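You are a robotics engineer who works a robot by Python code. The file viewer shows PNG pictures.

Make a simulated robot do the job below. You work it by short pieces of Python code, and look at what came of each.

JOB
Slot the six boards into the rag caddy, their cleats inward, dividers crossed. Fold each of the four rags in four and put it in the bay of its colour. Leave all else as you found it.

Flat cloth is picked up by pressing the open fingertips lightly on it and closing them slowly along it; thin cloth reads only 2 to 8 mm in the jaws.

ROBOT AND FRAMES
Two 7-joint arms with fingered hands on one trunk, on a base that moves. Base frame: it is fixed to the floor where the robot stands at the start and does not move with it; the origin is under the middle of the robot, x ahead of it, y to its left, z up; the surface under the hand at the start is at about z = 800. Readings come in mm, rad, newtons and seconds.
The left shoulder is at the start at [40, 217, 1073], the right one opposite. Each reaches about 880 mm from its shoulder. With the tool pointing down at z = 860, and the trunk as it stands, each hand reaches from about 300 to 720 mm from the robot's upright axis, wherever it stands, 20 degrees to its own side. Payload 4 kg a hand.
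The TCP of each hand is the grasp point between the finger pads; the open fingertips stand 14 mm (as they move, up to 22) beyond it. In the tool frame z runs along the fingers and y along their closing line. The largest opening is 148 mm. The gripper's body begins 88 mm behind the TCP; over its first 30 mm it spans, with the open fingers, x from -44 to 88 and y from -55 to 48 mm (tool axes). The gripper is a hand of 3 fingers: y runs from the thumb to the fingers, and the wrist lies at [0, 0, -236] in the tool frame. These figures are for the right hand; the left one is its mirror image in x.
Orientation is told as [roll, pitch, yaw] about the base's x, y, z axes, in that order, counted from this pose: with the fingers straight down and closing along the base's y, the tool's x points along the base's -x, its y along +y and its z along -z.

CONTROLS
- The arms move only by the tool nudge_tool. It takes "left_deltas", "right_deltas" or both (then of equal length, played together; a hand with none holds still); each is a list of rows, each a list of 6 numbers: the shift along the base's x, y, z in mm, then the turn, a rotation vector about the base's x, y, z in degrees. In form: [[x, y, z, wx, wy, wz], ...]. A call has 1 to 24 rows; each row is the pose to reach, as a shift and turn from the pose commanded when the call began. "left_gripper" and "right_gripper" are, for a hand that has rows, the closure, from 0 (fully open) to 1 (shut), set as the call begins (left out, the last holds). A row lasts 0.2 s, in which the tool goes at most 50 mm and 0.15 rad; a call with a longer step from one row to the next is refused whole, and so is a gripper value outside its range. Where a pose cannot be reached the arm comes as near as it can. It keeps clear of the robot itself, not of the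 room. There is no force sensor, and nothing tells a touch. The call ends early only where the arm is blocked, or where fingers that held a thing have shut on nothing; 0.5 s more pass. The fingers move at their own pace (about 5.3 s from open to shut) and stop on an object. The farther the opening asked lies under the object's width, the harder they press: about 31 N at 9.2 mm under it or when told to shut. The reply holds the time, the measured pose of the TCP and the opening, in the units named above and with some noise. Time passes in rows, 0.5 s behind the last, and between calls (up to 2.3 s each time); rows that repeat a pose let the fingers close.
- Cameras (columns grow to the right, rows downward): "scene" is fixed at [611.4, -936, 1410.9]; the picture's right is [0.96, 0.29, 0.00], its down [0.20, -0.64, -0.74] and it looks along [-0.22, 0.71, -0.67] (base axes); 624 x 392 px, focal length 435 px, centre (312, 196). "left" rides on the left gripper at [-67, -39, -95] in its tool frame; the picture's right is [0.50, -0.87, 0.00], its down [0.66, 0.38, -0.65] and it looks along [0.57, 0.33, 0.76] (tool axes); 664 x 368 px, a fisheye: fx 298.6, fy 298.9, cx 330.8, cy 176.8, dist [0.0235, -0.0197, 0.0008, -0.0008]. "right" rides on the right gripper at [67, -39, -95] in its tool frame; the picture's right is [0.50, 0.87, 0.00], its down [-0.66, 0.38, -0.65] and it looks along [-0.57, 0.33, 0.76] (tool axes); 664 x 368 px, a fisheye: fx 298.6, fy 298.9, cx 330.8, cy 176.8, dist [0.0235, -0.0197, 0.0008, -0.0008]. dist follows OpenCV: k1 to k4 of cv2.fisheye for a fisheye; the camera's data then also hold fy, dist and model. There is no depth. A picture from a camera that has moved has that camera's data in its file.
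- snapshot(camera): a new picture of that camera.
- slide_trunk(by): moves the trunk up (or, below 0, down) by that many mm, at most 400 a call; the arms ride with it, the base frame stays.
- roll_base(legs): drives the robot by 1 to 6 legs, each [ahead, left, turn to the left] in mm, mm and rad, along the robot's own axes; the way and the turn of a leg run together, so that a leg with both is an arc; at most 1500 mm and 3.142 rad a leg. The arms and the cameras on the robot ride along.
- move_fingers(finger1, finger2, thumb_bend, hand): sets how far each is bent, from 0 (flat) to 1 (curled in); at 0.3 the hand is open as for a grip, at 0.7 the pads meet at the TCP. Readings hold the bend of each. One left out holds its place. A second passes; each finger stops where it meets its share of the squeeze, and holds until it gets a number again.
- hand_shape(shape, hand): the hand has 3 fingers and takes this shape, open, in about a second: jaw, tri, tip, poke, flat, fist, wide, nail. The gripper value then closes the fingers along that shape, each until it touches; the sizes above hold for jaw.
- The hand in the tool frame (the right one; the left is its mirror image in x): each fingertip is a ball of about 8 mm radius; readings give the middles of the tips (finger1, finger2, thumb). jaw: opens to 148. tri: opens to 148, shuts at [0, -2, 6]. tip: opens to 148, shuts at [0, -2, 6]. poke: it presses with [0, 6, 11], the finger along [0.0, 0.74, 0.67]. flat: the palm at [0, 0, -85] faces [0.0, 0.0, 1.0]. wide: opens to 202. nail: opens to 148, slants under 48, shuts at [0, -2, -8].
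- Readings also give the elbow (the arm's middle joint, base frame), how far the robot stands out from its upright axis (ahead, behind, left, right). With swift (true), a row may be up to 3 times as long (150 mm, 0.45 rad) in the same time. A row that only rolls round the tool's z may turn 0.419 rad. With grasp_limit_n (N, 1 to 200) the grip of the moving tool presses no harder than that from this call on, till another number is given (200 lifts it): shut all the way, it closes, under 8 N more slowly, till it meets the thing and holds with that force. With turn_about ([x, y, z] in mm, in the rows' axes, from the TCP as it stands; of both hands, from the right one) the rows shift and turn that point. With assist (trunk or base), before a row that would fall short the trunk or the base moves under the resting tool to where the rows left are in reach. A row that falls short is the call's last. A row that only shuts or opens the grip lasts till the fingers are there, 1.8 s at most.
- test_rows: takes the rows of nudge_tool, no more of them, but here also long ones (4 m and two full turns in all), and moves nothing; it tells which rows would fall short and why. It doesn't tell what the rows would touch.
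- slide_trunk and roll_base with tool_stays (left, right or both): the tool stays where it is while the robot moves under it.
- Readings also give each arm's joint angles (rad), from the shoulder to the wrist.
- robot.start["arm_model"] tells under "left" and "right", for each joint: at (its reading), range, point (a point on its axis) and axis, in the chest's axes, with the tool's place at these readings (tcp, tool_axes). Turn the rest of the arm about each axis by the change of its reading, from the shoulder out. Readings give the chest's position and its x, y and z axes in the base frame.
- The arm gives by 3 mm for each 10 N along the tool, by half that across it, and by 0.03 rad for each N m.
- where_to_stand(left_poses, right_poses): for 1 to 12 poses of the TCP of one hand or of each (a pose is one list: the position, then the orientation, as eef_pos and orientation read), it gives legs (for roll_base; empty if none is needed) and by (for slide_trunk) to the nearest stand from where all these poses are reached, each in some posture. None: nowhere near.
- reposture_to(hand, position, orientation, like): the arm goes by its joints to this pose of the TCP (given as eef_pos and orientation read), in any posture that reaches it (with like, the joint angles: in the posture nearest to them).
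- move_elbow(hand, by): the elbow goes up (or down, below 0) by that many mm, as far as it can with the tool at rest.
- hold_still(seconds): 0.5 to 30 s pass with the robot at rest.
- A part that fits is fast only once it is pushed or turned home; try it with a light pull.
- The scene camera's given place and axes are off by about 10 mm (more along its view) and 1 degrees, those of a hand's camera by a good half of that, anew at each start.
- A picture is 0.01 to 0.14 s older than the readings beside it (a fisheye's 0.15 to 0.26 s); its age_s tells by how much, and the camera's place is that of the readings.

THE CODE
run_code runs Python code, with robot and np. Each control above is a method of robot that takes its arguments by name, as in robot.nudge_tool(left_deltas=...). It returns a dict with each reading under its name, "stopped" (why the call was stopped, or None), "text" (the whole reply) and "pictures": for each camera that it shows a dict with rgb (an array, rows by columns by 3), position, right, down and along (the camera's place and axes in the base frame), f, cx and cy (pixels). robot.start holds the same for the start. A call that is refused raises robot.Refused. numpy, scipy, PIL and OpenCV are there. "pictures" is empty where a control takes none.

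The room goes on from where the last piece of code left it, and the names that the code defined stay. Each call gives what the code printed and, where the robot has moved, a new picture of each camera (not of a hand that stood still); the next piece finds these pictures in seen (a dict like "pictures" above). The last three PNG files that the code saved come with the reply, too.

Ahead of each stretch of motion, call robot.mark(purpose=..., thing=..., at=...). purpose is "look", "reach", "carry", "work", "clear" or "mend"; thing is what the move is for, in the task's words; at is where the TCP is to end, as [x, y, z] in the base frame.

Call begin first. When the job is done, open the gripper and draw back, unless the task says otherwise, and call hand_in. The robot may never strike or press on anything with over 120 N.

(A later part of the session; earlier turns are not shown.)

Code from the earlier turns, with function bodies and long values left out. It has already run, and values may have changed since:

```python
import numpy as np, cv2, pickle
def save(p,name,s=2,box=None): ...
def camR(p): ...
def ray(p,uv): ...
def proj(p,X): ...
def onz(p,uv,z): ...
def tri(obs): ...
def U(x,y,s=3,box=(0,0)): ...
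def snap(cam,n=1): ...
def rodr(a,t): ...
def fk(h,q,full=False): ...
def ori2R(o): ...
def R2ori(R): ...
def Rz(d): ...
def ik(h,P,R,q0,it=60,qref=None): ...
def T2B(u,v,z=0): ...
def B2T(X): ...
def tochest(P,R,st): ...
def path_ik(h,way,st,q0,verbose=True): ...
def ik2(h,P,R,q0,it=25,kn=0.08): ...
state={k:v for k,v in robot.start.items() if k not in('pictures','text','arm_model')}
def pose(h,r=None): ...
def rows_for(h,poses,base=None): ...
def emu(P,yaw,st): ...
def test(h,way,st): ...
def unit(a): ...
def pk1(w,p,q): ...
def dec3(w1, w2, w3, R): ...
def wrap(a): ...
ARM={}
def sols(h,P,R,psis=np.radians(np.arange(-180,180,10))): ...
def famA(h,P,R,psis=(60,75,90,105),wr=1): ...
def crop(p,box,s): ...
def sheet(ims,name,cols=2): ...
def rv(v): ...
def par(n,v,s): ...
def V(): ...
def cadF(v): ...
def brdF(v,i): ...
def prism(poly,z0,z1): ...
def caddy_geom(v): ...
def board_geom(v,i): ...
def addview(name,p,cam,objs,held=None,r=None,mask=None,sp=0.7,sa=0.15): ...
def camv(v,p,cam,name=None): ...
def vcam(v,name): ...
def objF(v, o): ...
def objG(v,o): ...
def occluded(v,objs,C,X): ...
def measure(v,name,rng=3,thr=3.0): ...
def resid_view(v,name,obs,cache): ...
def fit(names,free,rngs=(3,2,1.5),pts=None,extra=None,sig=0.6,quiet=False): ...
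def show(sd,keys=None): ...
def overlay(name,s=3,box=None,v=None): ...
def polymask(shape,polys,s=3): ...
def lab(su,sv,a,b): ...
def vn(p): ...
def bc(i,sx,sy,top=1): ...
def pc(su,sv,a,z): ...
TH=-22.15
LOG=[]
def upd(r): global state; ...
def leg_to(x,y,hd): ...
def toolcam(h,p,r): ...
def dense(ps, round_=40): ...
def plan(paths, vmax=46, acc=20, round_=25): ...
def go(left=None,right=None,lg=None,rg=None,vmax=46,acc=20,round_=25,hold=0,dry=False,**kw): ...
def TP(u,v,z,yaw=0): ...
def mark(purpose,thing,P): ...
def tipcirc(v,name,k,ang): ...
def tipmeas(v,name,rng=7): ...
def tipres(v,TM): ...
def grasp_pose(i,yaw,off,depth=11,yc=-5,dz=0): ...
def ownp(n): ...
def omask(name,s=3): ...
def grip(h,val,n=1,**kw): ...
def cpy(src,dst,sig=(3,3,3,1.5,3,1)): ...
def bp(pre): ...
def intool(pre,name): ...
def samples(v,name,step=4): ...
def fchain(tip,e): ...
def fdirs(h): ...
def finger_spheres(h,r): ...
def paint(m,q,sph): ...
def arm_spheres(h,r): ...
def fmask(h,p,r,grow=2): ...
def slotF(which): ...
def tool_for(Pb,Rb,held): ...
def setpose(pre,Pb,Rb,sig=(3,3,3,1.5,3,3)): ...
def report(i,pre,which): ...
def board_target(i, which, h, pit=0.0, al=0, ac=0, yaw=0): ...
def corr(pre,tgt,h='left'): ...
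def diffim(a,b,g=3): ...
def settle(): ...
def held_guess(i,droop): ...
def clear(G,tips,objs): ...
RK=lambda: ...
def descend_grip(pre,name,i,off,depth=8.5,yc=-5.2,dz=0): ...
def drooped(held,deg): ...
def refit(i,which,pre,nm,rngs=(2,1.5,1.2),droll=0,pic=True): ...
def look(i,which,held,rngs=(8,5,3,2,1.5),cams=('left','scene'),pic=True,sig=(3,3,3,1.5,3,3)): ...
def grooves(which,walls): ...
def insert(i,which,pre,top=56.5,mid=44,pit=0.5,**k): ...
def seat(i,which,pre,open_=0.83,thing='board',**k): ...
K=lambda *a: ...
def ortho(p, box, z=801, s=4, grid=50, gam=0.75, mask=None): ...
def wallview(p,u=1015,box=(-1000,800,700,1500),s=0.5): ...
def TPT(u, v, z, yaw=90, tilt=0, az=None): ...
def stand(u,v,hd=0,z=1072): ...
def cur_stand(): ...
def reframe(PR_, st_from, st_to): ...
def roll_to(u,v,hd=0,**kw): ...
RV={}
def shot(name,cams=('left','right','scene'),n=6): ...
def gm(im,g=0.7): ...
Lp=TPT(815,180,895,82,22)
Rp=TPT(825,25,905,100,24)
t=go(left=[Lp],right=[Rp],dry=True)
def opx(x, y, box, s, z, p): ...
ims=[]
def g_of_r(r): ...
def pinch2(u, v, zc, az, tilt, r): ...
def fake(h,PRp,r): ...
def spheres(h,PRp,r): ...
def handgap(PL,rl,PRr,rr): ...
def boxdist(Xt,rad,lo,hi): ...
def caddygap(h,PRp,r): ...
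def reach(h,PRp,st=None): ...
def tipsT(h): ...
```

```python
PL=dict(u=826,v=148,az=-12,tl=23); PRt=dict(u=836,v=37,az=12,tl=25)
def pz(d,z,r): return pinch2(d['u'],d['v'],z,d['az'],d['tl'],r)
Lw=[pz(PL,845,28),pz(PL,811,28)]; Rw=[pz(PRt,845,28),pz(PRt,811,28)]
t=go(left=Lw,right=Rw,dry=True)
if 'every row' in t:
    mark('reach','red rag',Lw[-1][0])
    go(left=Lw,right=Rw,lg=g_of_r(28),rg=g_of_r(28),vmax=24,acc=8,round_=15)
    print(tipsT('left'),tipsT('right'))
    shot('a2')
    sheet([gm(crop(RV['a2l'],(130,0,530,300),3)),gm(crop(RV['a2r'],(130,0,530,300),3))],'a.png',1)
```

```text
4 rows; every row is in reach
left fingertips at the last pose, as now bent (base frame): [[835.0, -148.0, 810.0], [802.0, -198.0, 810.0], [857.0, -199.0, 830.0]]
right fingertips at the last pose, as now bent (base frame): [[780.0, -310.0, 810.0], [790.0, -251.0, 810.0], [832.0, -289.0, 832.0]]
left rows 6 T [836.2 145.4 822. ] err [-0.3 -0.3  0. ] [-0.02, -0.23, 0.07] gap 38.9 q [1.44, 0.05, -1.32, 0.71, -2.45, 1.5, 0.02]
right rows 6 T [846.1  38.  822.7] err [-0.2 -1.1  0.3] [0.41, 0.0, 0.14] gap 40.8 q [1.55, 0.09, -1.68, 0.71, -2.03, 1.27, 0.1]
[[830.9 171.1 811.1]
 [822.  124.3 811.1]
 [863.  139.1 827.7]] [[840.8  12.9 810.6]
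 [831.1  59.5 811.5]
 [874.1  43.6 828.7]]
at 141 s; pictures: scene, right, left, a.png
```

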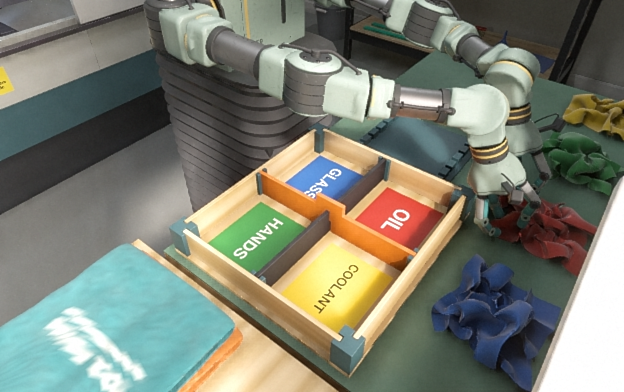

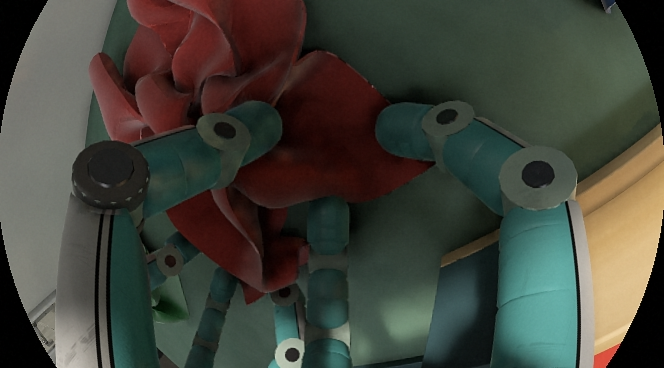

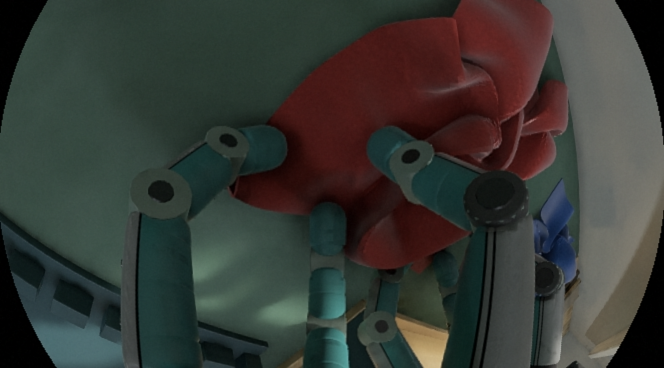

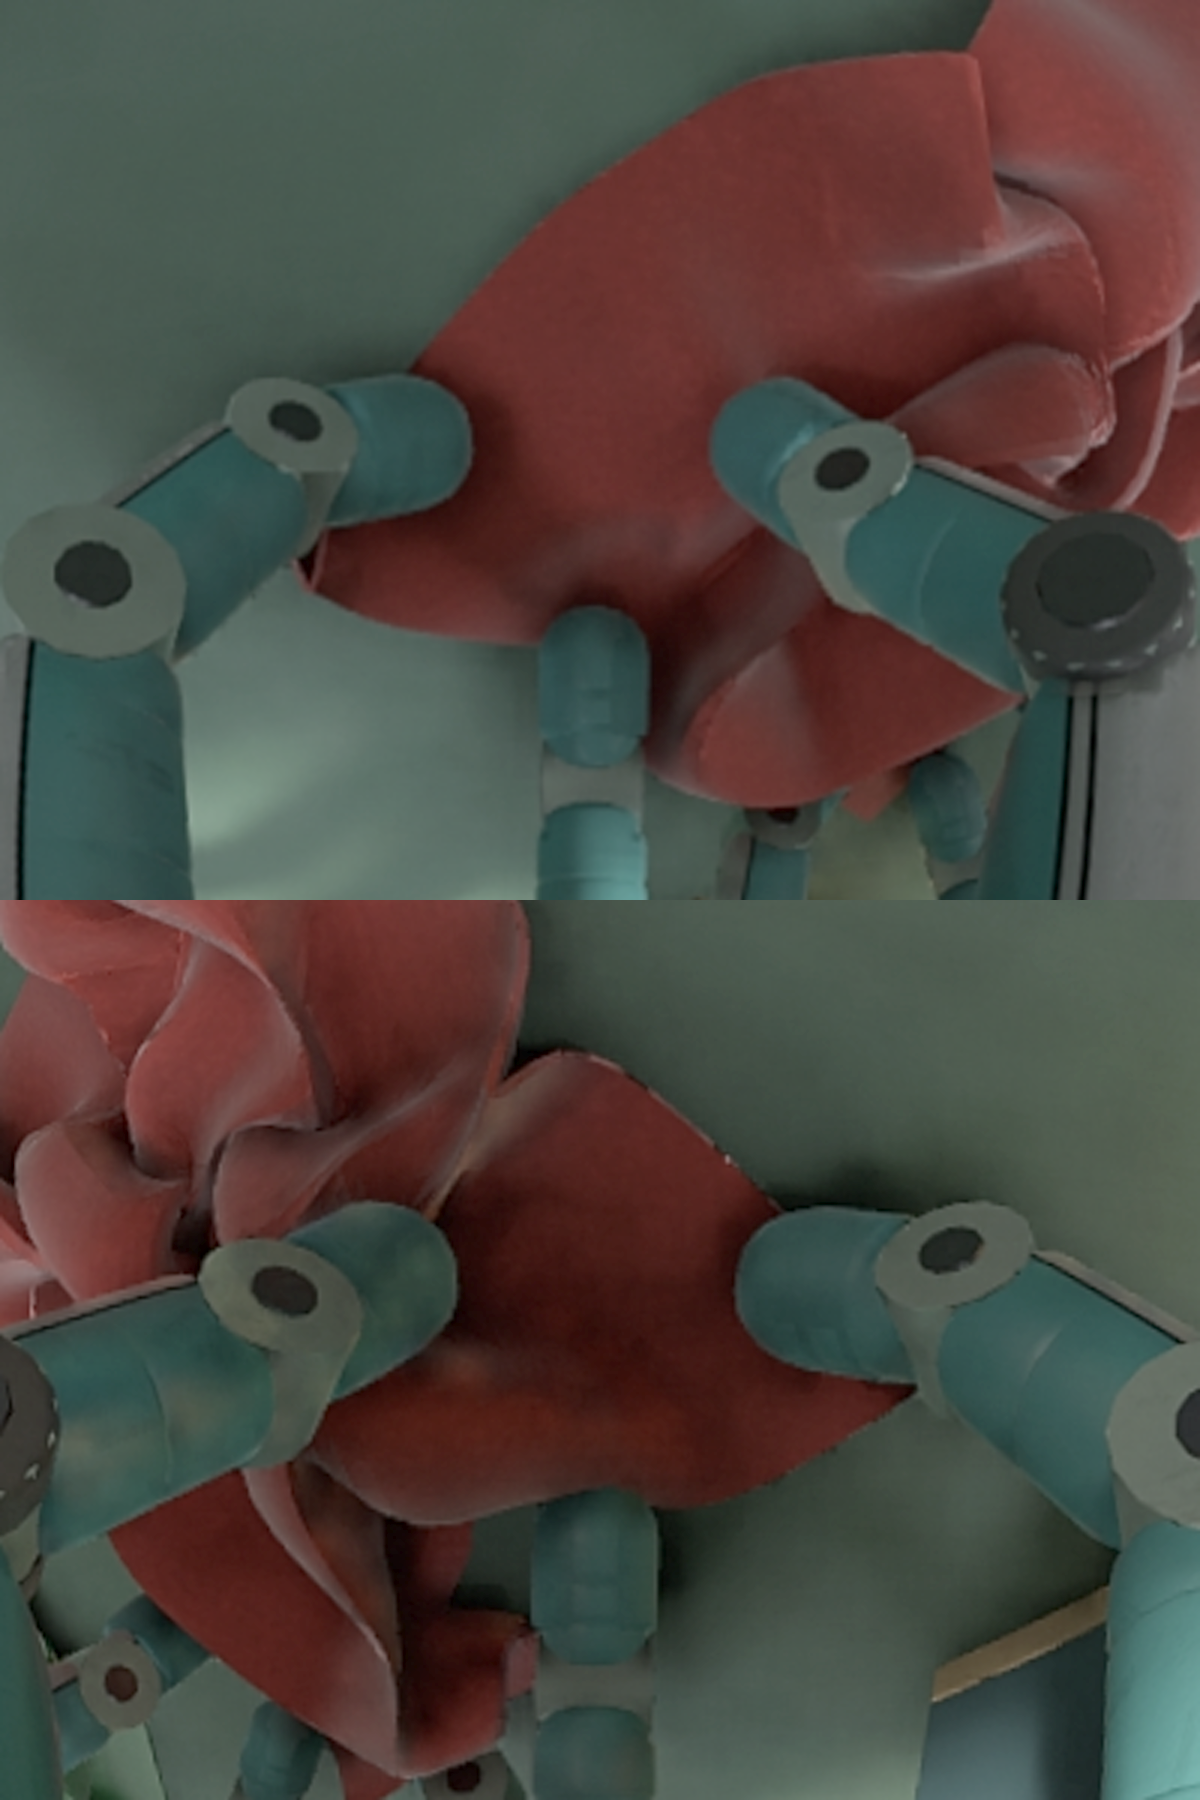

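```python
def otips(p,bx,z=802,s=6,grid=20,hands=('left','right'),gam=.55):
    im=ortho(p,bx,z=z,s=s,grid=grid,gam=gam)
    for h in hands:
        for t_ in tipsT(h):
            c=(int((bx[3]-t_[1])*s),int((bx[1]-t_[0])*s)); cv2.circle(im,c,int(8*s),(255,255,0),1,cv2.LINE_AA); cv2.circle(im,c,2,(255,255,0),-1)
    return im
sheet([otips(RV['a2l'],(790,900,90,200)),otips(RV['a2r'],(790,900,-10,100)),otips(RV['a1l'],(790,900,90,200)),otips(RV['a1r'],(790,900,-10,100))],'b.png',2)
save(gm(RV['a2l']['rgb'],.55),'c.png',12,(205,150,285,220))
```

```text
at 141 s; pictures: b.png, c.png
```

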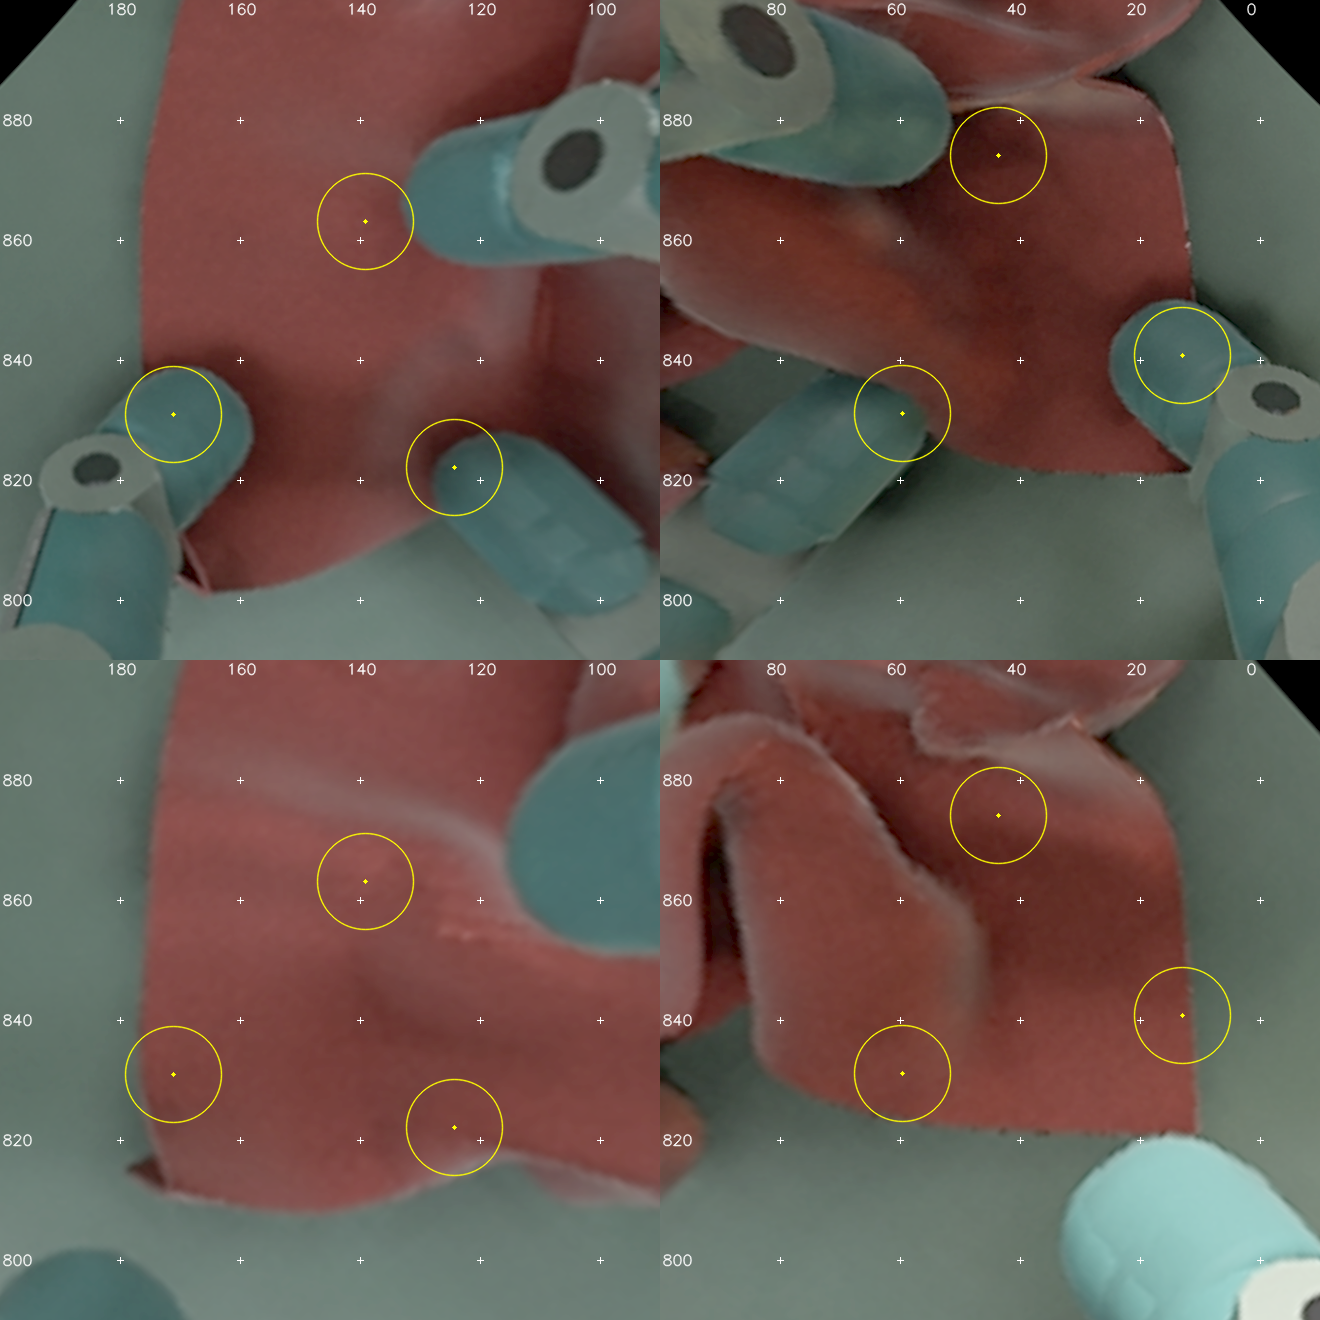

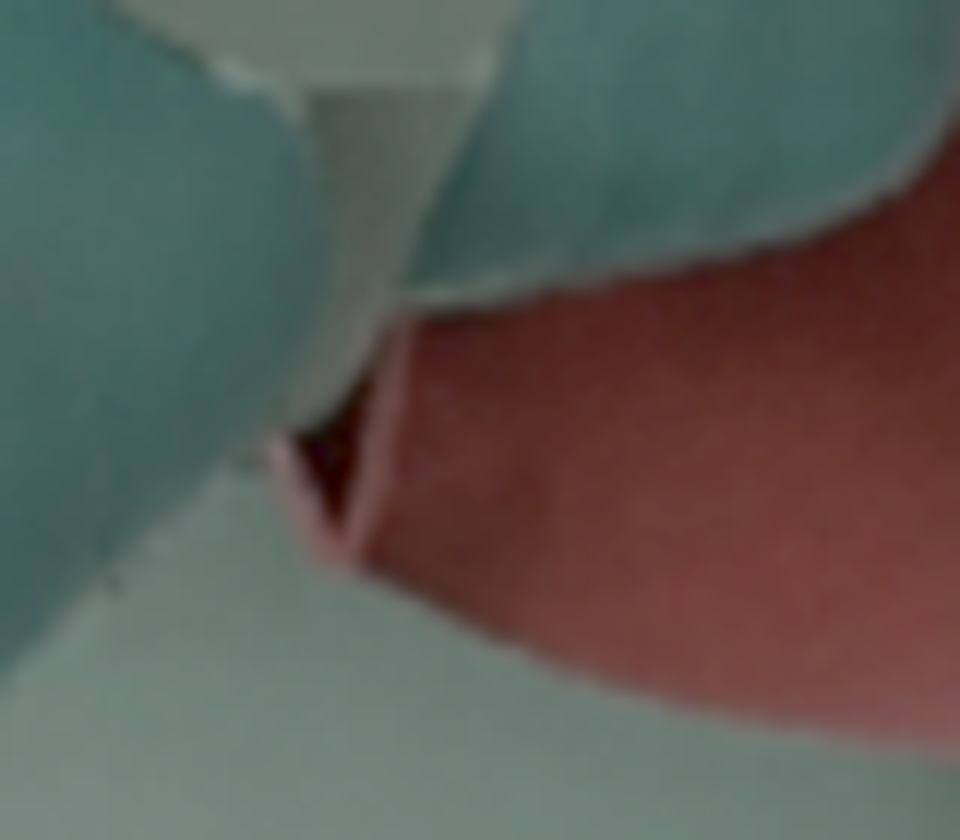

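```python
mark('work','red rag',pz(PL,808.5,28)[0])
go(left=[pz(PL,808.3,28)],right=[pz(PRt,808.3,28)])
print(tipsT('left'),tipsT('right'))
def pz2(d,z,r,r0=28,k=1.0):
    # TCP stays put in plan (k=1), only the height follows the closing
    a=pz(d,z,r); b=pz(d,z,r0); P=a[0].copy(); P[:2]=k*b[0][:2]+(1-k)*a[0][:2]; return (P,a[1])
def rowsto(h,poses): return rows_for(h,poses)
rs=[25,22,19,18]
r=upd(robot.nudge_tool(left_deltas=rows_for('left',[pz2(PL,808.3,x,k=.5) for x in rs]),right_deltas=rows_for('right',[pz2(PRt,808.3,x) for x in rs]),left_gripper=g_of_r(18),right_gripper=g_of_r(18)))
print(tipsT('left'),tipsT('right'),state['left_finger_gap'],state['right_finger_gap'])
shot('a3')
sheet([gm(crop(RV['a3l'],(180,50,480,280),4),.55),gm(crop(RV['a3r'],(180,50,480,280),4),.55)],'a.png',1)
```

```text
left rows 1 T [836.2 145.8 821.1] err [-0.1  0.1  1.8] [-0.11, -0.17, 0.07] gap 39.6 q [1.44, 0.05, -1.32, 0.7, -2.45, 1.49, 0.02]
right rows 1 T [845.2  38.7 821.4] err [-0.8 -0.1  1.7] [-0.04, -0.21, 0.13] gap 39.8 q [1.55, 0.09, -1.69, 0.72, -2.04, 1.26, 0.11]
[[831.  171.5 810.2]
 [822.  124.7 810.3]
 [863.1 139.6 826.8]] [[840.   13.6 809.4]
 [831.4  60.8 810.4]
 [873.1  44.3 827.5]]
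[[835.3 156.  813.1]
 [831.1 140.3 812.8]
 [843.  144.7 817.3]] [[846.6  32.6 812.8]
 [841.8  47.9 813.4]
 [854.5  41.8 817.8]] 15.8 19.7
at 143 s; pictures: scene, right, left, a.png
```

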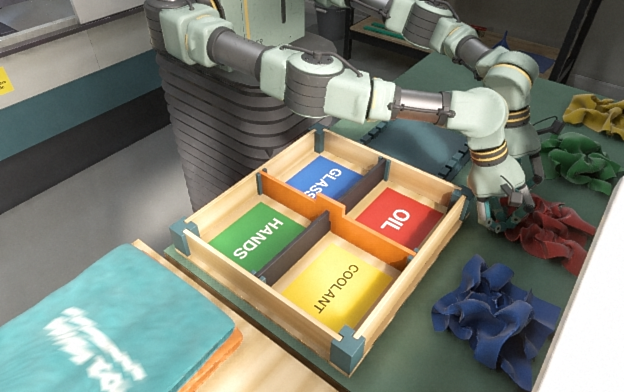

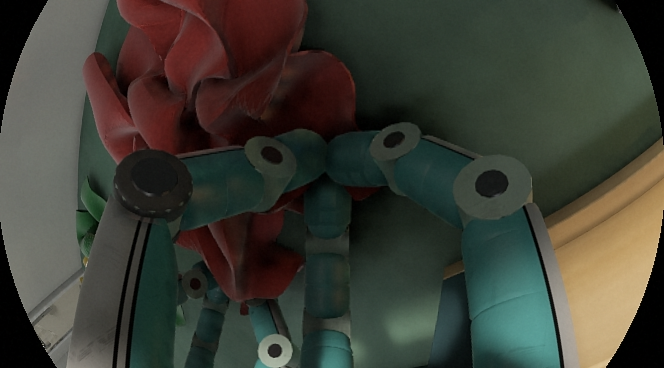

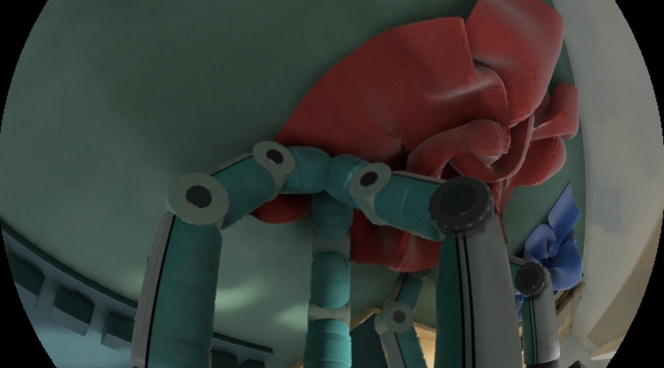

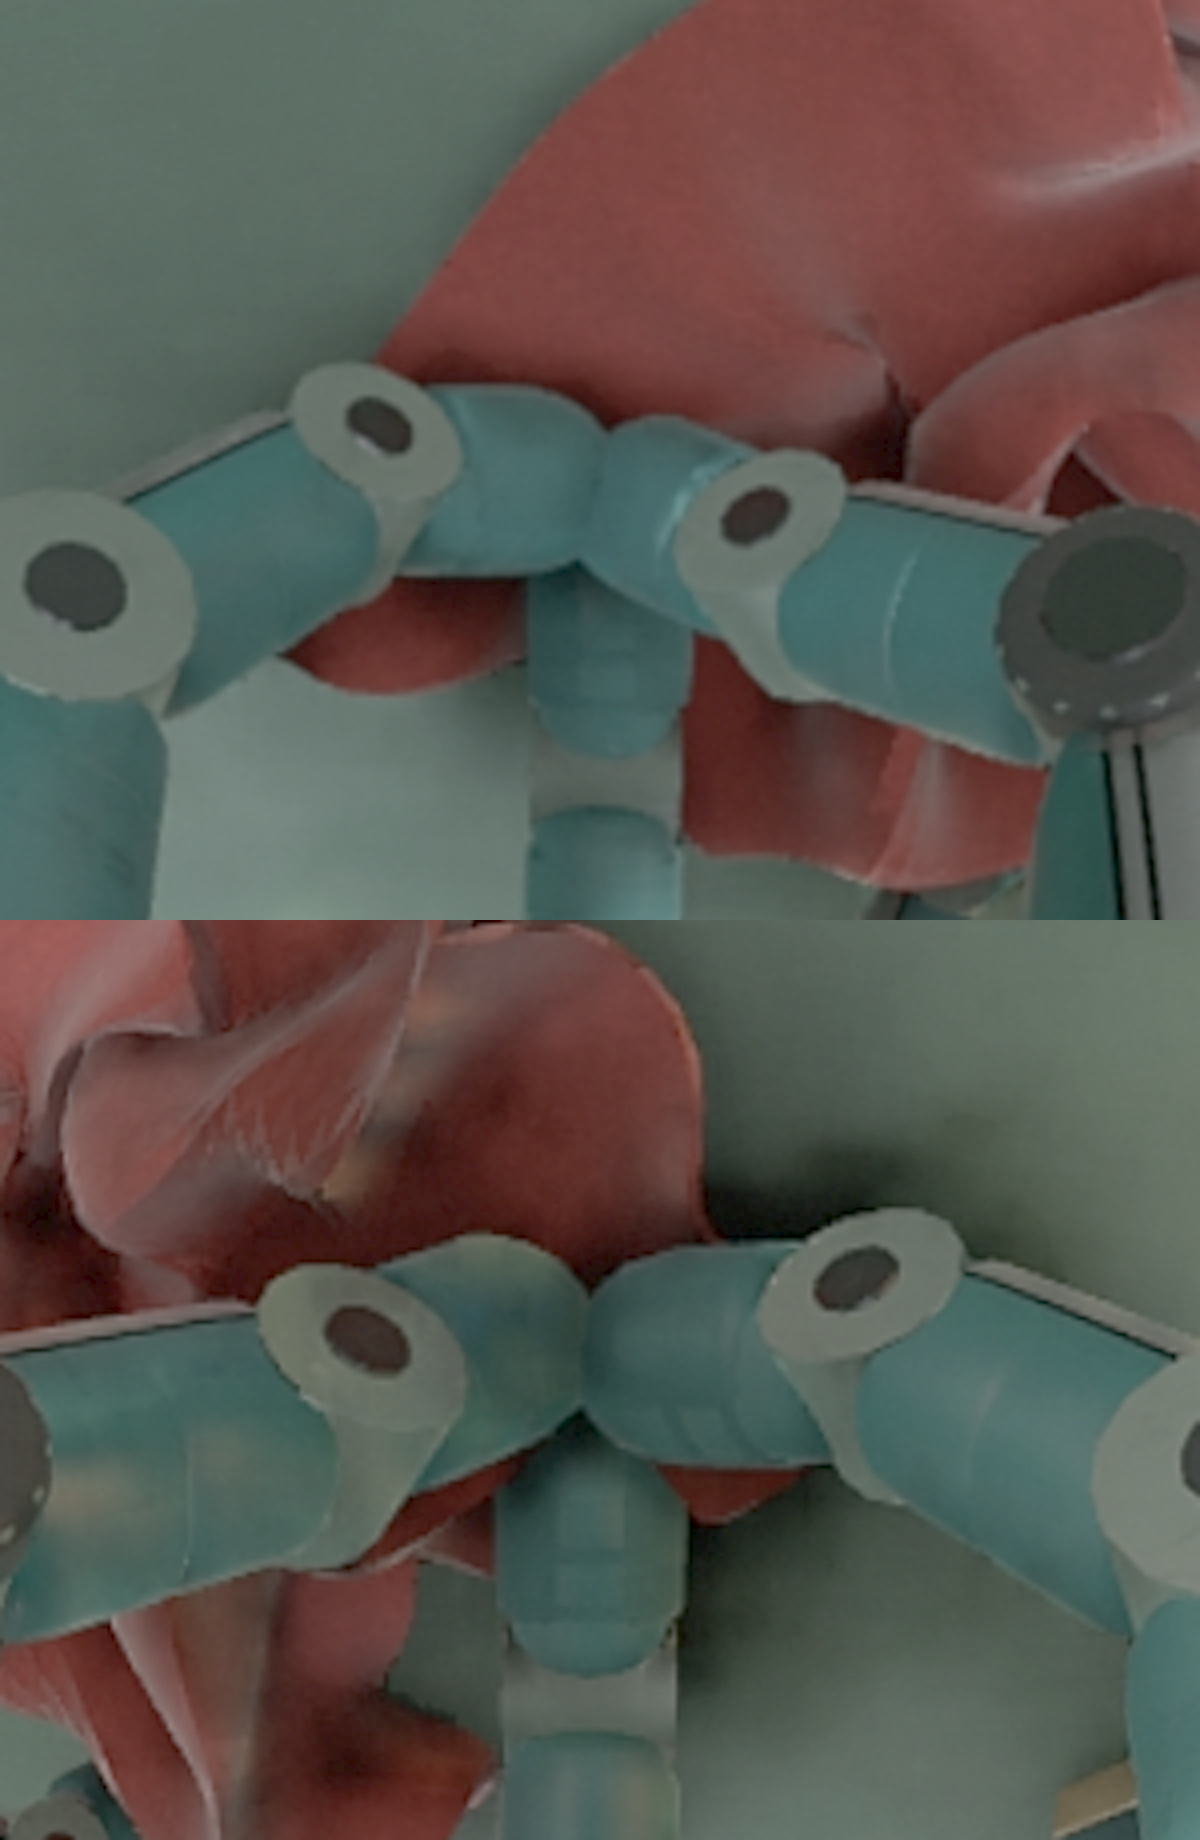

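```python
print(r['text'])
print(RV['a3l']['r'])
sheet([otips(RV['a3l'],(790,900,90,200)),otips(RV['a3r'],(790,900,-10,100)),gm(crop(RV['a3l'],(200,220,440,368),3),.55),gm(crop(RV['a3r'],(170,220,410,368),3),.55)],'b.png',2)
save(gm(RV['a3s']['rgb'],.6),'c.png',7,(460,160,624,290))
```

```text
time: 143.1
left_eef_pos: [828.2, -178.5, 815.3]
left_orientation: [-0.396, -0.004, 0.974]
left_finger_gap: 15.8
left_shape: jaw
left_bend: [0.71, 0.71, 0.67]
left_fingertips: [[-9.0, 1.8, 1.7], [7.2, 2.6, 1.6], [0.4, -9.0, 1.6]]
left_joint angles: [1.435, 0.051, -1.325, 0.709, -2.454, 1.496, 0.021]
left_elbow: [579.0, 97.0, 1031.0]
right_eef_pos: [799.3, -282.2, 815.6]
right_orientation: [-0.438, 0.0, 1.396]
right_finger_gap: 19.7
right_shape: jaw
right_bend: [0.72, 0.71, 0.66]
right_fingertips: [[7.2, 2.7, 1.8], [-8.8, 3.8, 0.7], [-0.1, -8.2, 1.4]]
right_joint angles: [1.541, 0.084, -1.688, 0.7, -2.039, 1.253, 0.106]
right_elbow: [419.0, -294.0, 1059.0]
left joints allow a turn about the tool's z of: [3.142, -3.142]
right joints allow a turn about the tool's z of: [2.967, -3.142]
trunk travel left (down, up): [-242.0, 263.0]
robot x, y, heading: [128.5, 64.0, -0.394]
stands out: [790.0, 280.0, 280.0, 290.0]
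chest position: [132.9, 60.2, 1072.7]
chest axes: [[0.9233, -0.384, -0.0057], [0.384, 0.9233, 0.0001], [0.0052, -0.0023, 1.0]]
{'stopped': None, 'taken': ''}
at 143 s; pictures: b.png, c.png
```

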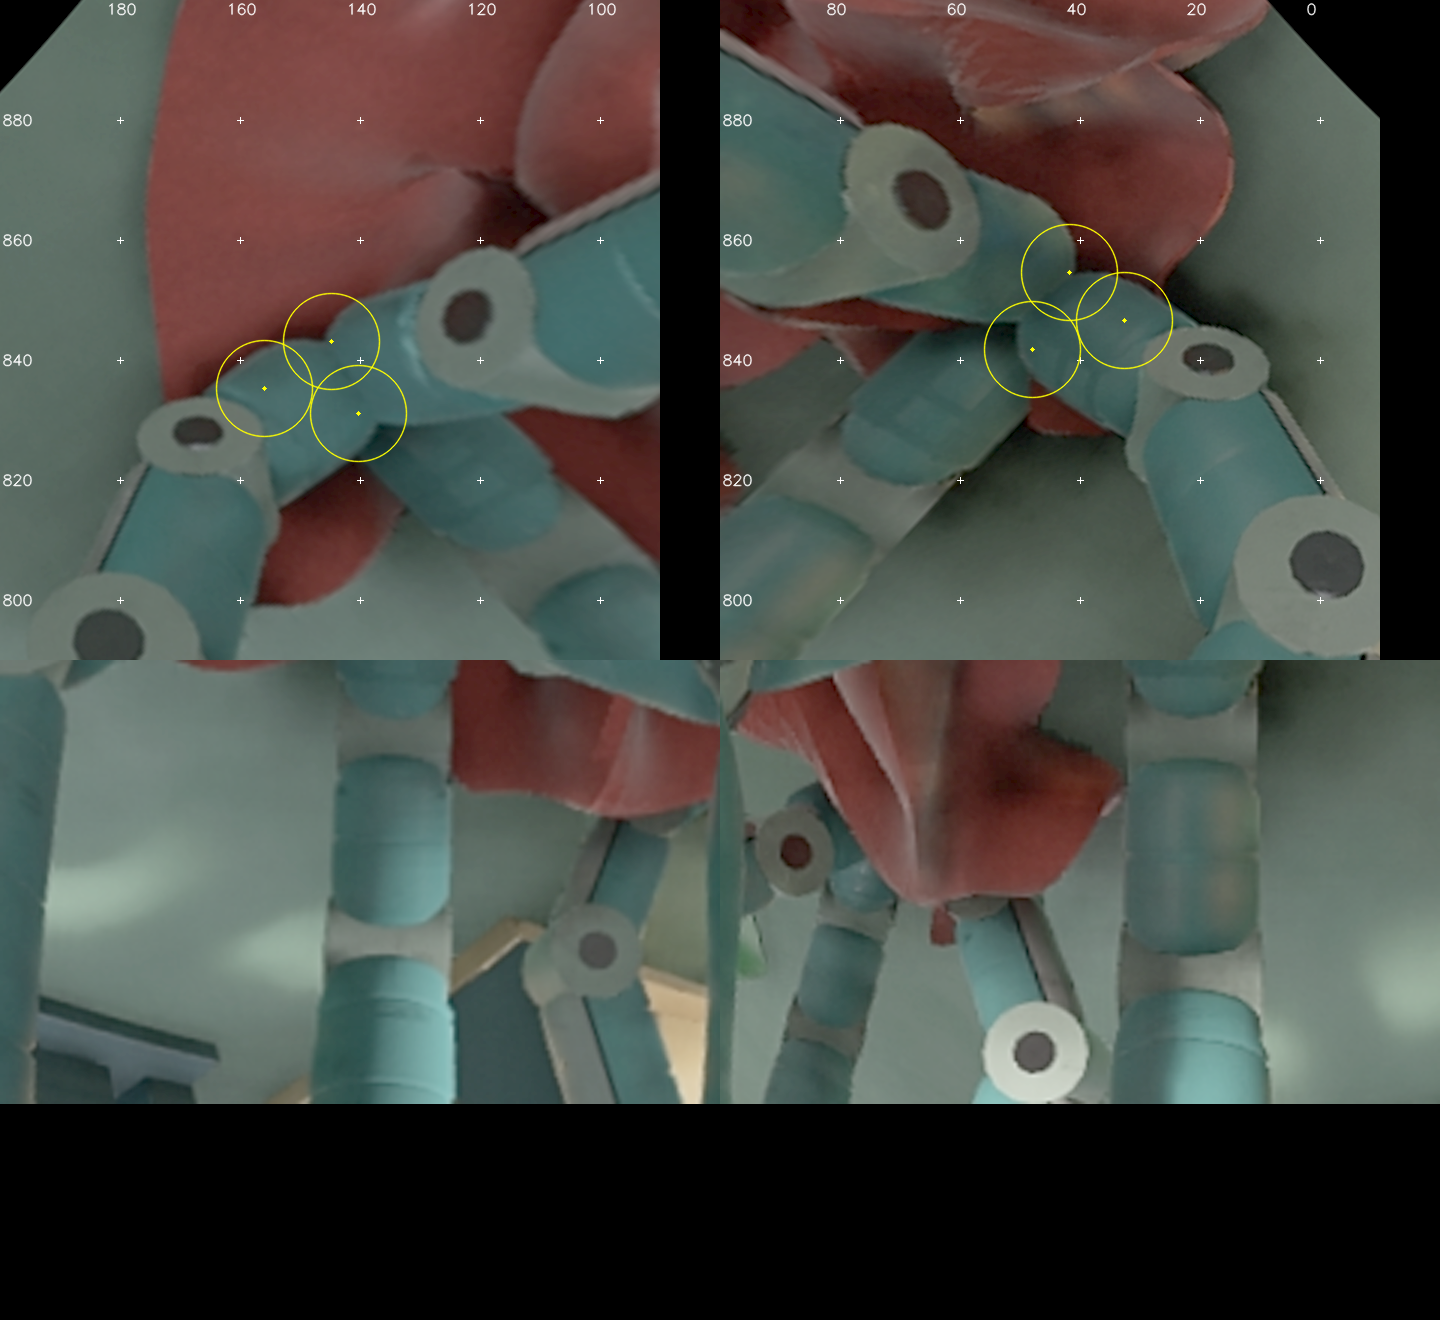

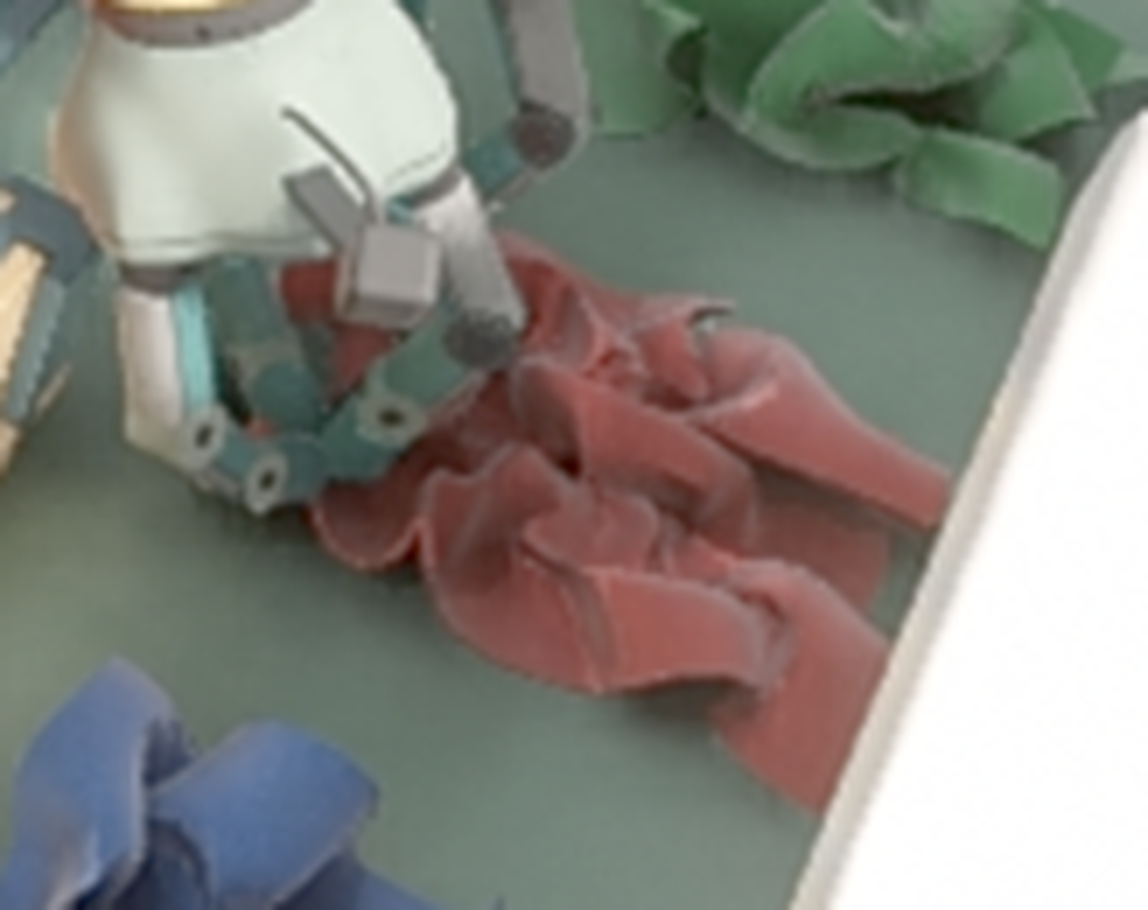

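```python
last=None
for s_ in LOG:
    key=(round(s_['left_finger_gap']/2),)
    if key!=last: print(s_['time'],s_['left_finger_gap'],s_['left_shape'],s_['left_bend'],s_['left_fingertips'])
    last=key
```

```text
2.4 147.8 jaw [0.3, 0.3, 0.3] [[-71.0, 41.1, 6.5], [71.3, 40.8, 6.6], [0.2, -82.1, 6.0]]
5.4 27.6 jaw [0.62, 0.62, 0.63] [[-18.7, 10.6, 6.5], [19.3, 10.4, 5.9], [-0.3, -23.0, 6.0]]
7.0 23.8 jaw [0.63, 0.63, 0.64] [[-16.8, 9.7, 6.8], [18.3, 9.7, 6.5], [-0.5, -21.2, 5.7]]
9.9 9.8 jaw [0.71, 0.71, 0.66] [[-5.8, 4.8, 3.8], [3.0, 5.1, 4.3], [-0.4, -12.7, 5.1]]
22.9 25.9 jaw [0.64, 0.64, 0.63] [[-15.9, 9.7, 4.8], [16.4, 10.9, 5.3], [-0.9, -21.2, 5.5]]
26.9 25.0 jaw [0.63, 0.66, 0.63] [[-17.1, 10.4, 6.5], [13.2, 8.0, 4.4], [-0.9, -21.2, 5.5]]
28.6 9.1 jaw [0.71, 0.71, 0.66] [[-6.1, 4.2, 3.4], [4.3, 4.4, 5.0], [-0.1, -13.9, 4.5]]
42.8 28.8 jaw [0.64, 0.63, 0.62] [[-15.8, 11.0, 5.4], [18.4, 11.4, 4.7], [-1.0, -21.2, 5.4]]
43.3 25.0 jaw [0.64, 0.63, 0.63] [[-17.0, 9.7, 6.2], [17.4, 9.7, 5.8], [-0.2, -19.1, 5.8]]
50.7 9.6 jaw [0.71, 0.71, 0.66] [[-6.8, 4.1, 2.7], [4.3, 3.8, 3.9], [0.4, -12.9, 4.8]]
64.9 26.6 jaw [0.65, 0.64, 0.62] [[-16.1, 10.1, 5.5], [17.2, 9.6, 4.9], [0.0, -21.1, 5.4]]
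73.2 10.3 jaw [0.71, 0.71, 0.66] [[-4.3, 5.6, 4.3], [6.3, 4.5, 3.4], [0.5, -12.9, 5.2]]
85.9 25.9 jaw [0.63, 0.65, 0.63] [[-16.4, 11.4, 6.8], [15.8, 9.7, 4.8], [0.2, -20.6, 6.8]]
86.4 24.7 jaw [0.63, 0.63, 0.63] [[-16.4, 11.4, 6.8], [18.7, 9.8, 6.1], [0.2, -20.6, 6.8]]
93.9 8.9 jaw [0.71, 0.71, 0.67] [[-3.6, 4.9, 4.3], [5.8, 5.4, 3.1], [-0.5, -13.5, 5.6]]
103.8 9.1 jaw [0.71, 0.71, 0.67] [[-2.8, 4.6, 4.1], [5.8, 5.4, 3.1], [0.0, -12.1, 4.7]]
105.0 30.0 jaw [0.62, 0.63, 0.62] [[-19.1, 11.5, 4.6], [17.7, 10.8, 5.1], [-0.7, -23.1, 6.4]]
113.2 11.5 jaw [0.71, 0.72, 0.66] [[-6.2, 4.4, 1.7], [1.8, 5.3, 4.5], [-0.6, -13.6, 5.4]]
123.8 42.7 jaw [0.61, 0.6, 0.57] [[-20.8, 12.1, 5.8], [23.0, 14.5, 5.9], [-0.8, -30.0, 4.9]]
124.3 44.9 jaw [0.6, 0.6, 0.56] [[-23.4, 13.1, 6.0], [23.0, 14.5, 5.9], [0.2, -33.1, 5.9]]
138.2 52.3 jaw [0.56, 0.56, 0.56] [[-30.2, 16.9, 5.7], [29.5, 17.3, 5.4], [0.4, -34.6, 5.7]]
141.2 38.9 jaw [0.59, 0.59, 0.6] [[-24.0, 13.9, 5.9], [23.6, 13.0, 6.2], [0.6, -27.6, 5.6]]
141.8 39.6 jaw [0.59, 0.6, 0.6] [[-24.0, 13.9, 5.9], [23.6, 13.0, 6.2], [0.6, -27.6, 5.6]]
143.1 15.8 jaw [0.71, 0.71, 0.67] [[-9.0, 1.8, 1.7], [7.2, 2.6, 1.6], [0.4, -9.0, 1.6]]
at 143 s; pictures: none, as the robot has not moved
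```

```python
a=pose('left'); b=pose('right')
mark('carry','red rag',a[0]+[0,0,30])
go(left=[(a[0]+[0,0,30],a[1])],right=[(b[0]+[0,0,30],b[1])],lg=1,rg=1,vmax=10,acc=5,round_=0)
print(state['left_fingertips'],state['right_fingertips'])
shot('a4')
sheet([gm(crop(RV['a4l'],(130,0,530,368),2),.55),gm(crop(RV['a4r'],(130,0,530,368),2),.55)],'a.png',2)
```

```text
left rows 5 T [834.7 146.6 845.3] err [ 0.2 -0.4 -0. ] [-0.05, 0.03, 0.11] gap 0.0 q [1.49, 0.05, -1.33, 0.72, -2.44, 1.55, 0.01]
right rows 5 T [846.5  40.1 845. ] err [-0.1  0.2 -0.6] [0.0, 0.0, 0.0] gap 15.6 q [1.59, 0.09, -1.69, 0.72, -2.03, 1.3, 0.09]
[[-7.0, 5.3, 8.3], [6.8, 4.4, 7.9], [0.2, 0.1, 4.5]] [[5.9, 3.0, 0.8], [-9.4, 3.8, 1.6], [-0.3, -7.8, 2.1]]
at 145 s; pictures: scene, right, left, a.png
```

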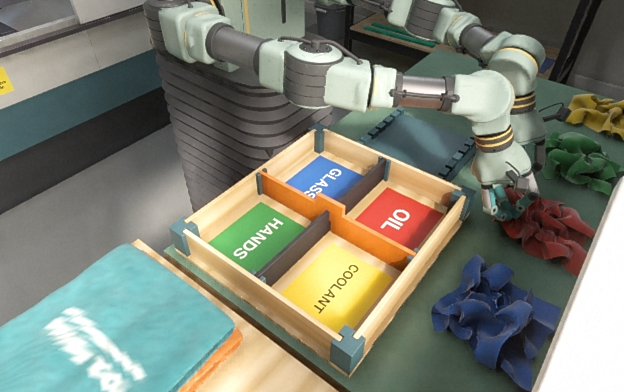

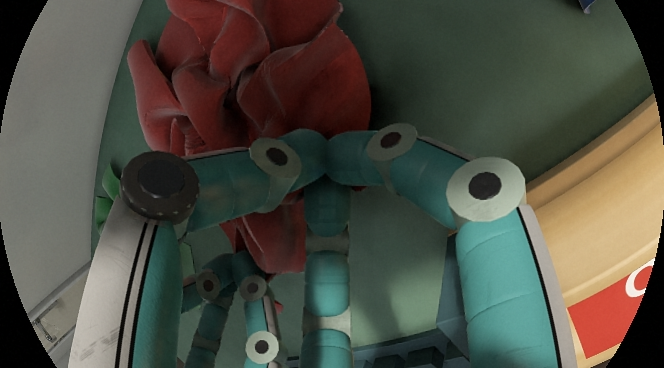

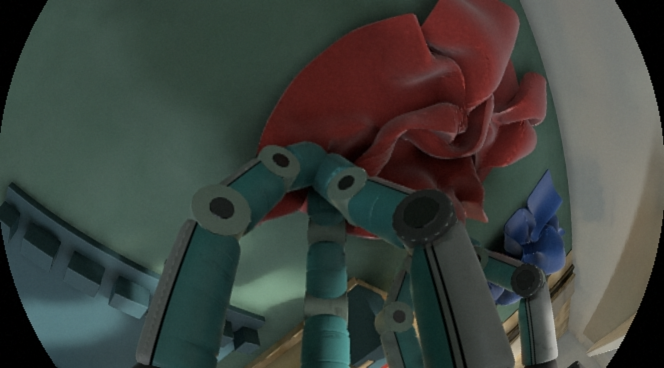

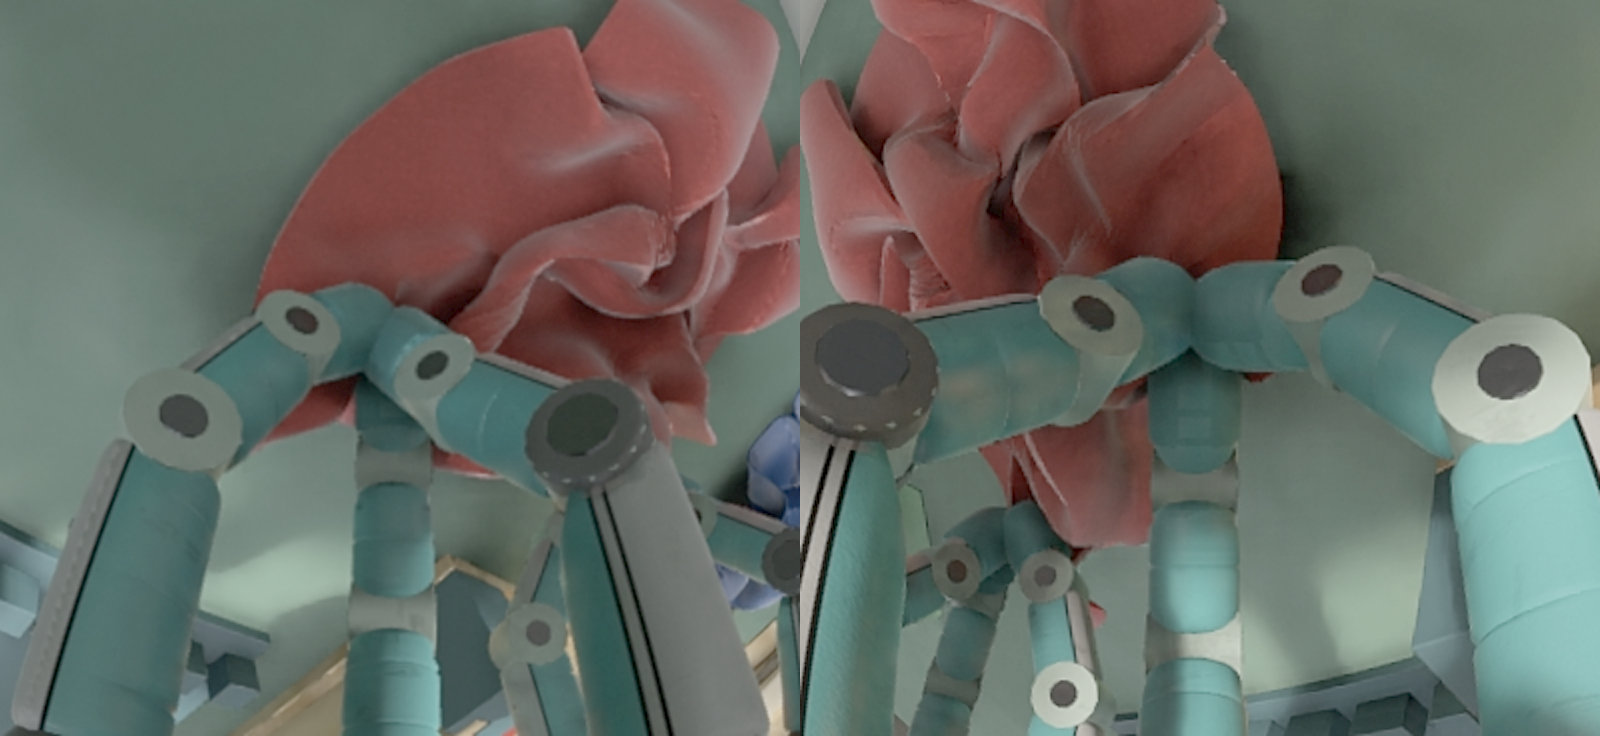

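```python
sheet([gm(crop(RV['a3s'],(470,170,590,280),6),.6),gm(crop(RV['a4s'],(470,170,590,280),6),.6)],'c.png',2)
bx=(780,930,0,210)
sheet([otips(RV['a4l'],bx,s=4),otips(RV['a4r'],bx,s=4),gm(crop(RV['a4r'],(260,100,400,230),6),.5),gm(crop(RV['a4l'],(380,160,560,320),5),.5)],'b.png',2)
```

```text
at 145 s; pictures: c.png, b.png
```

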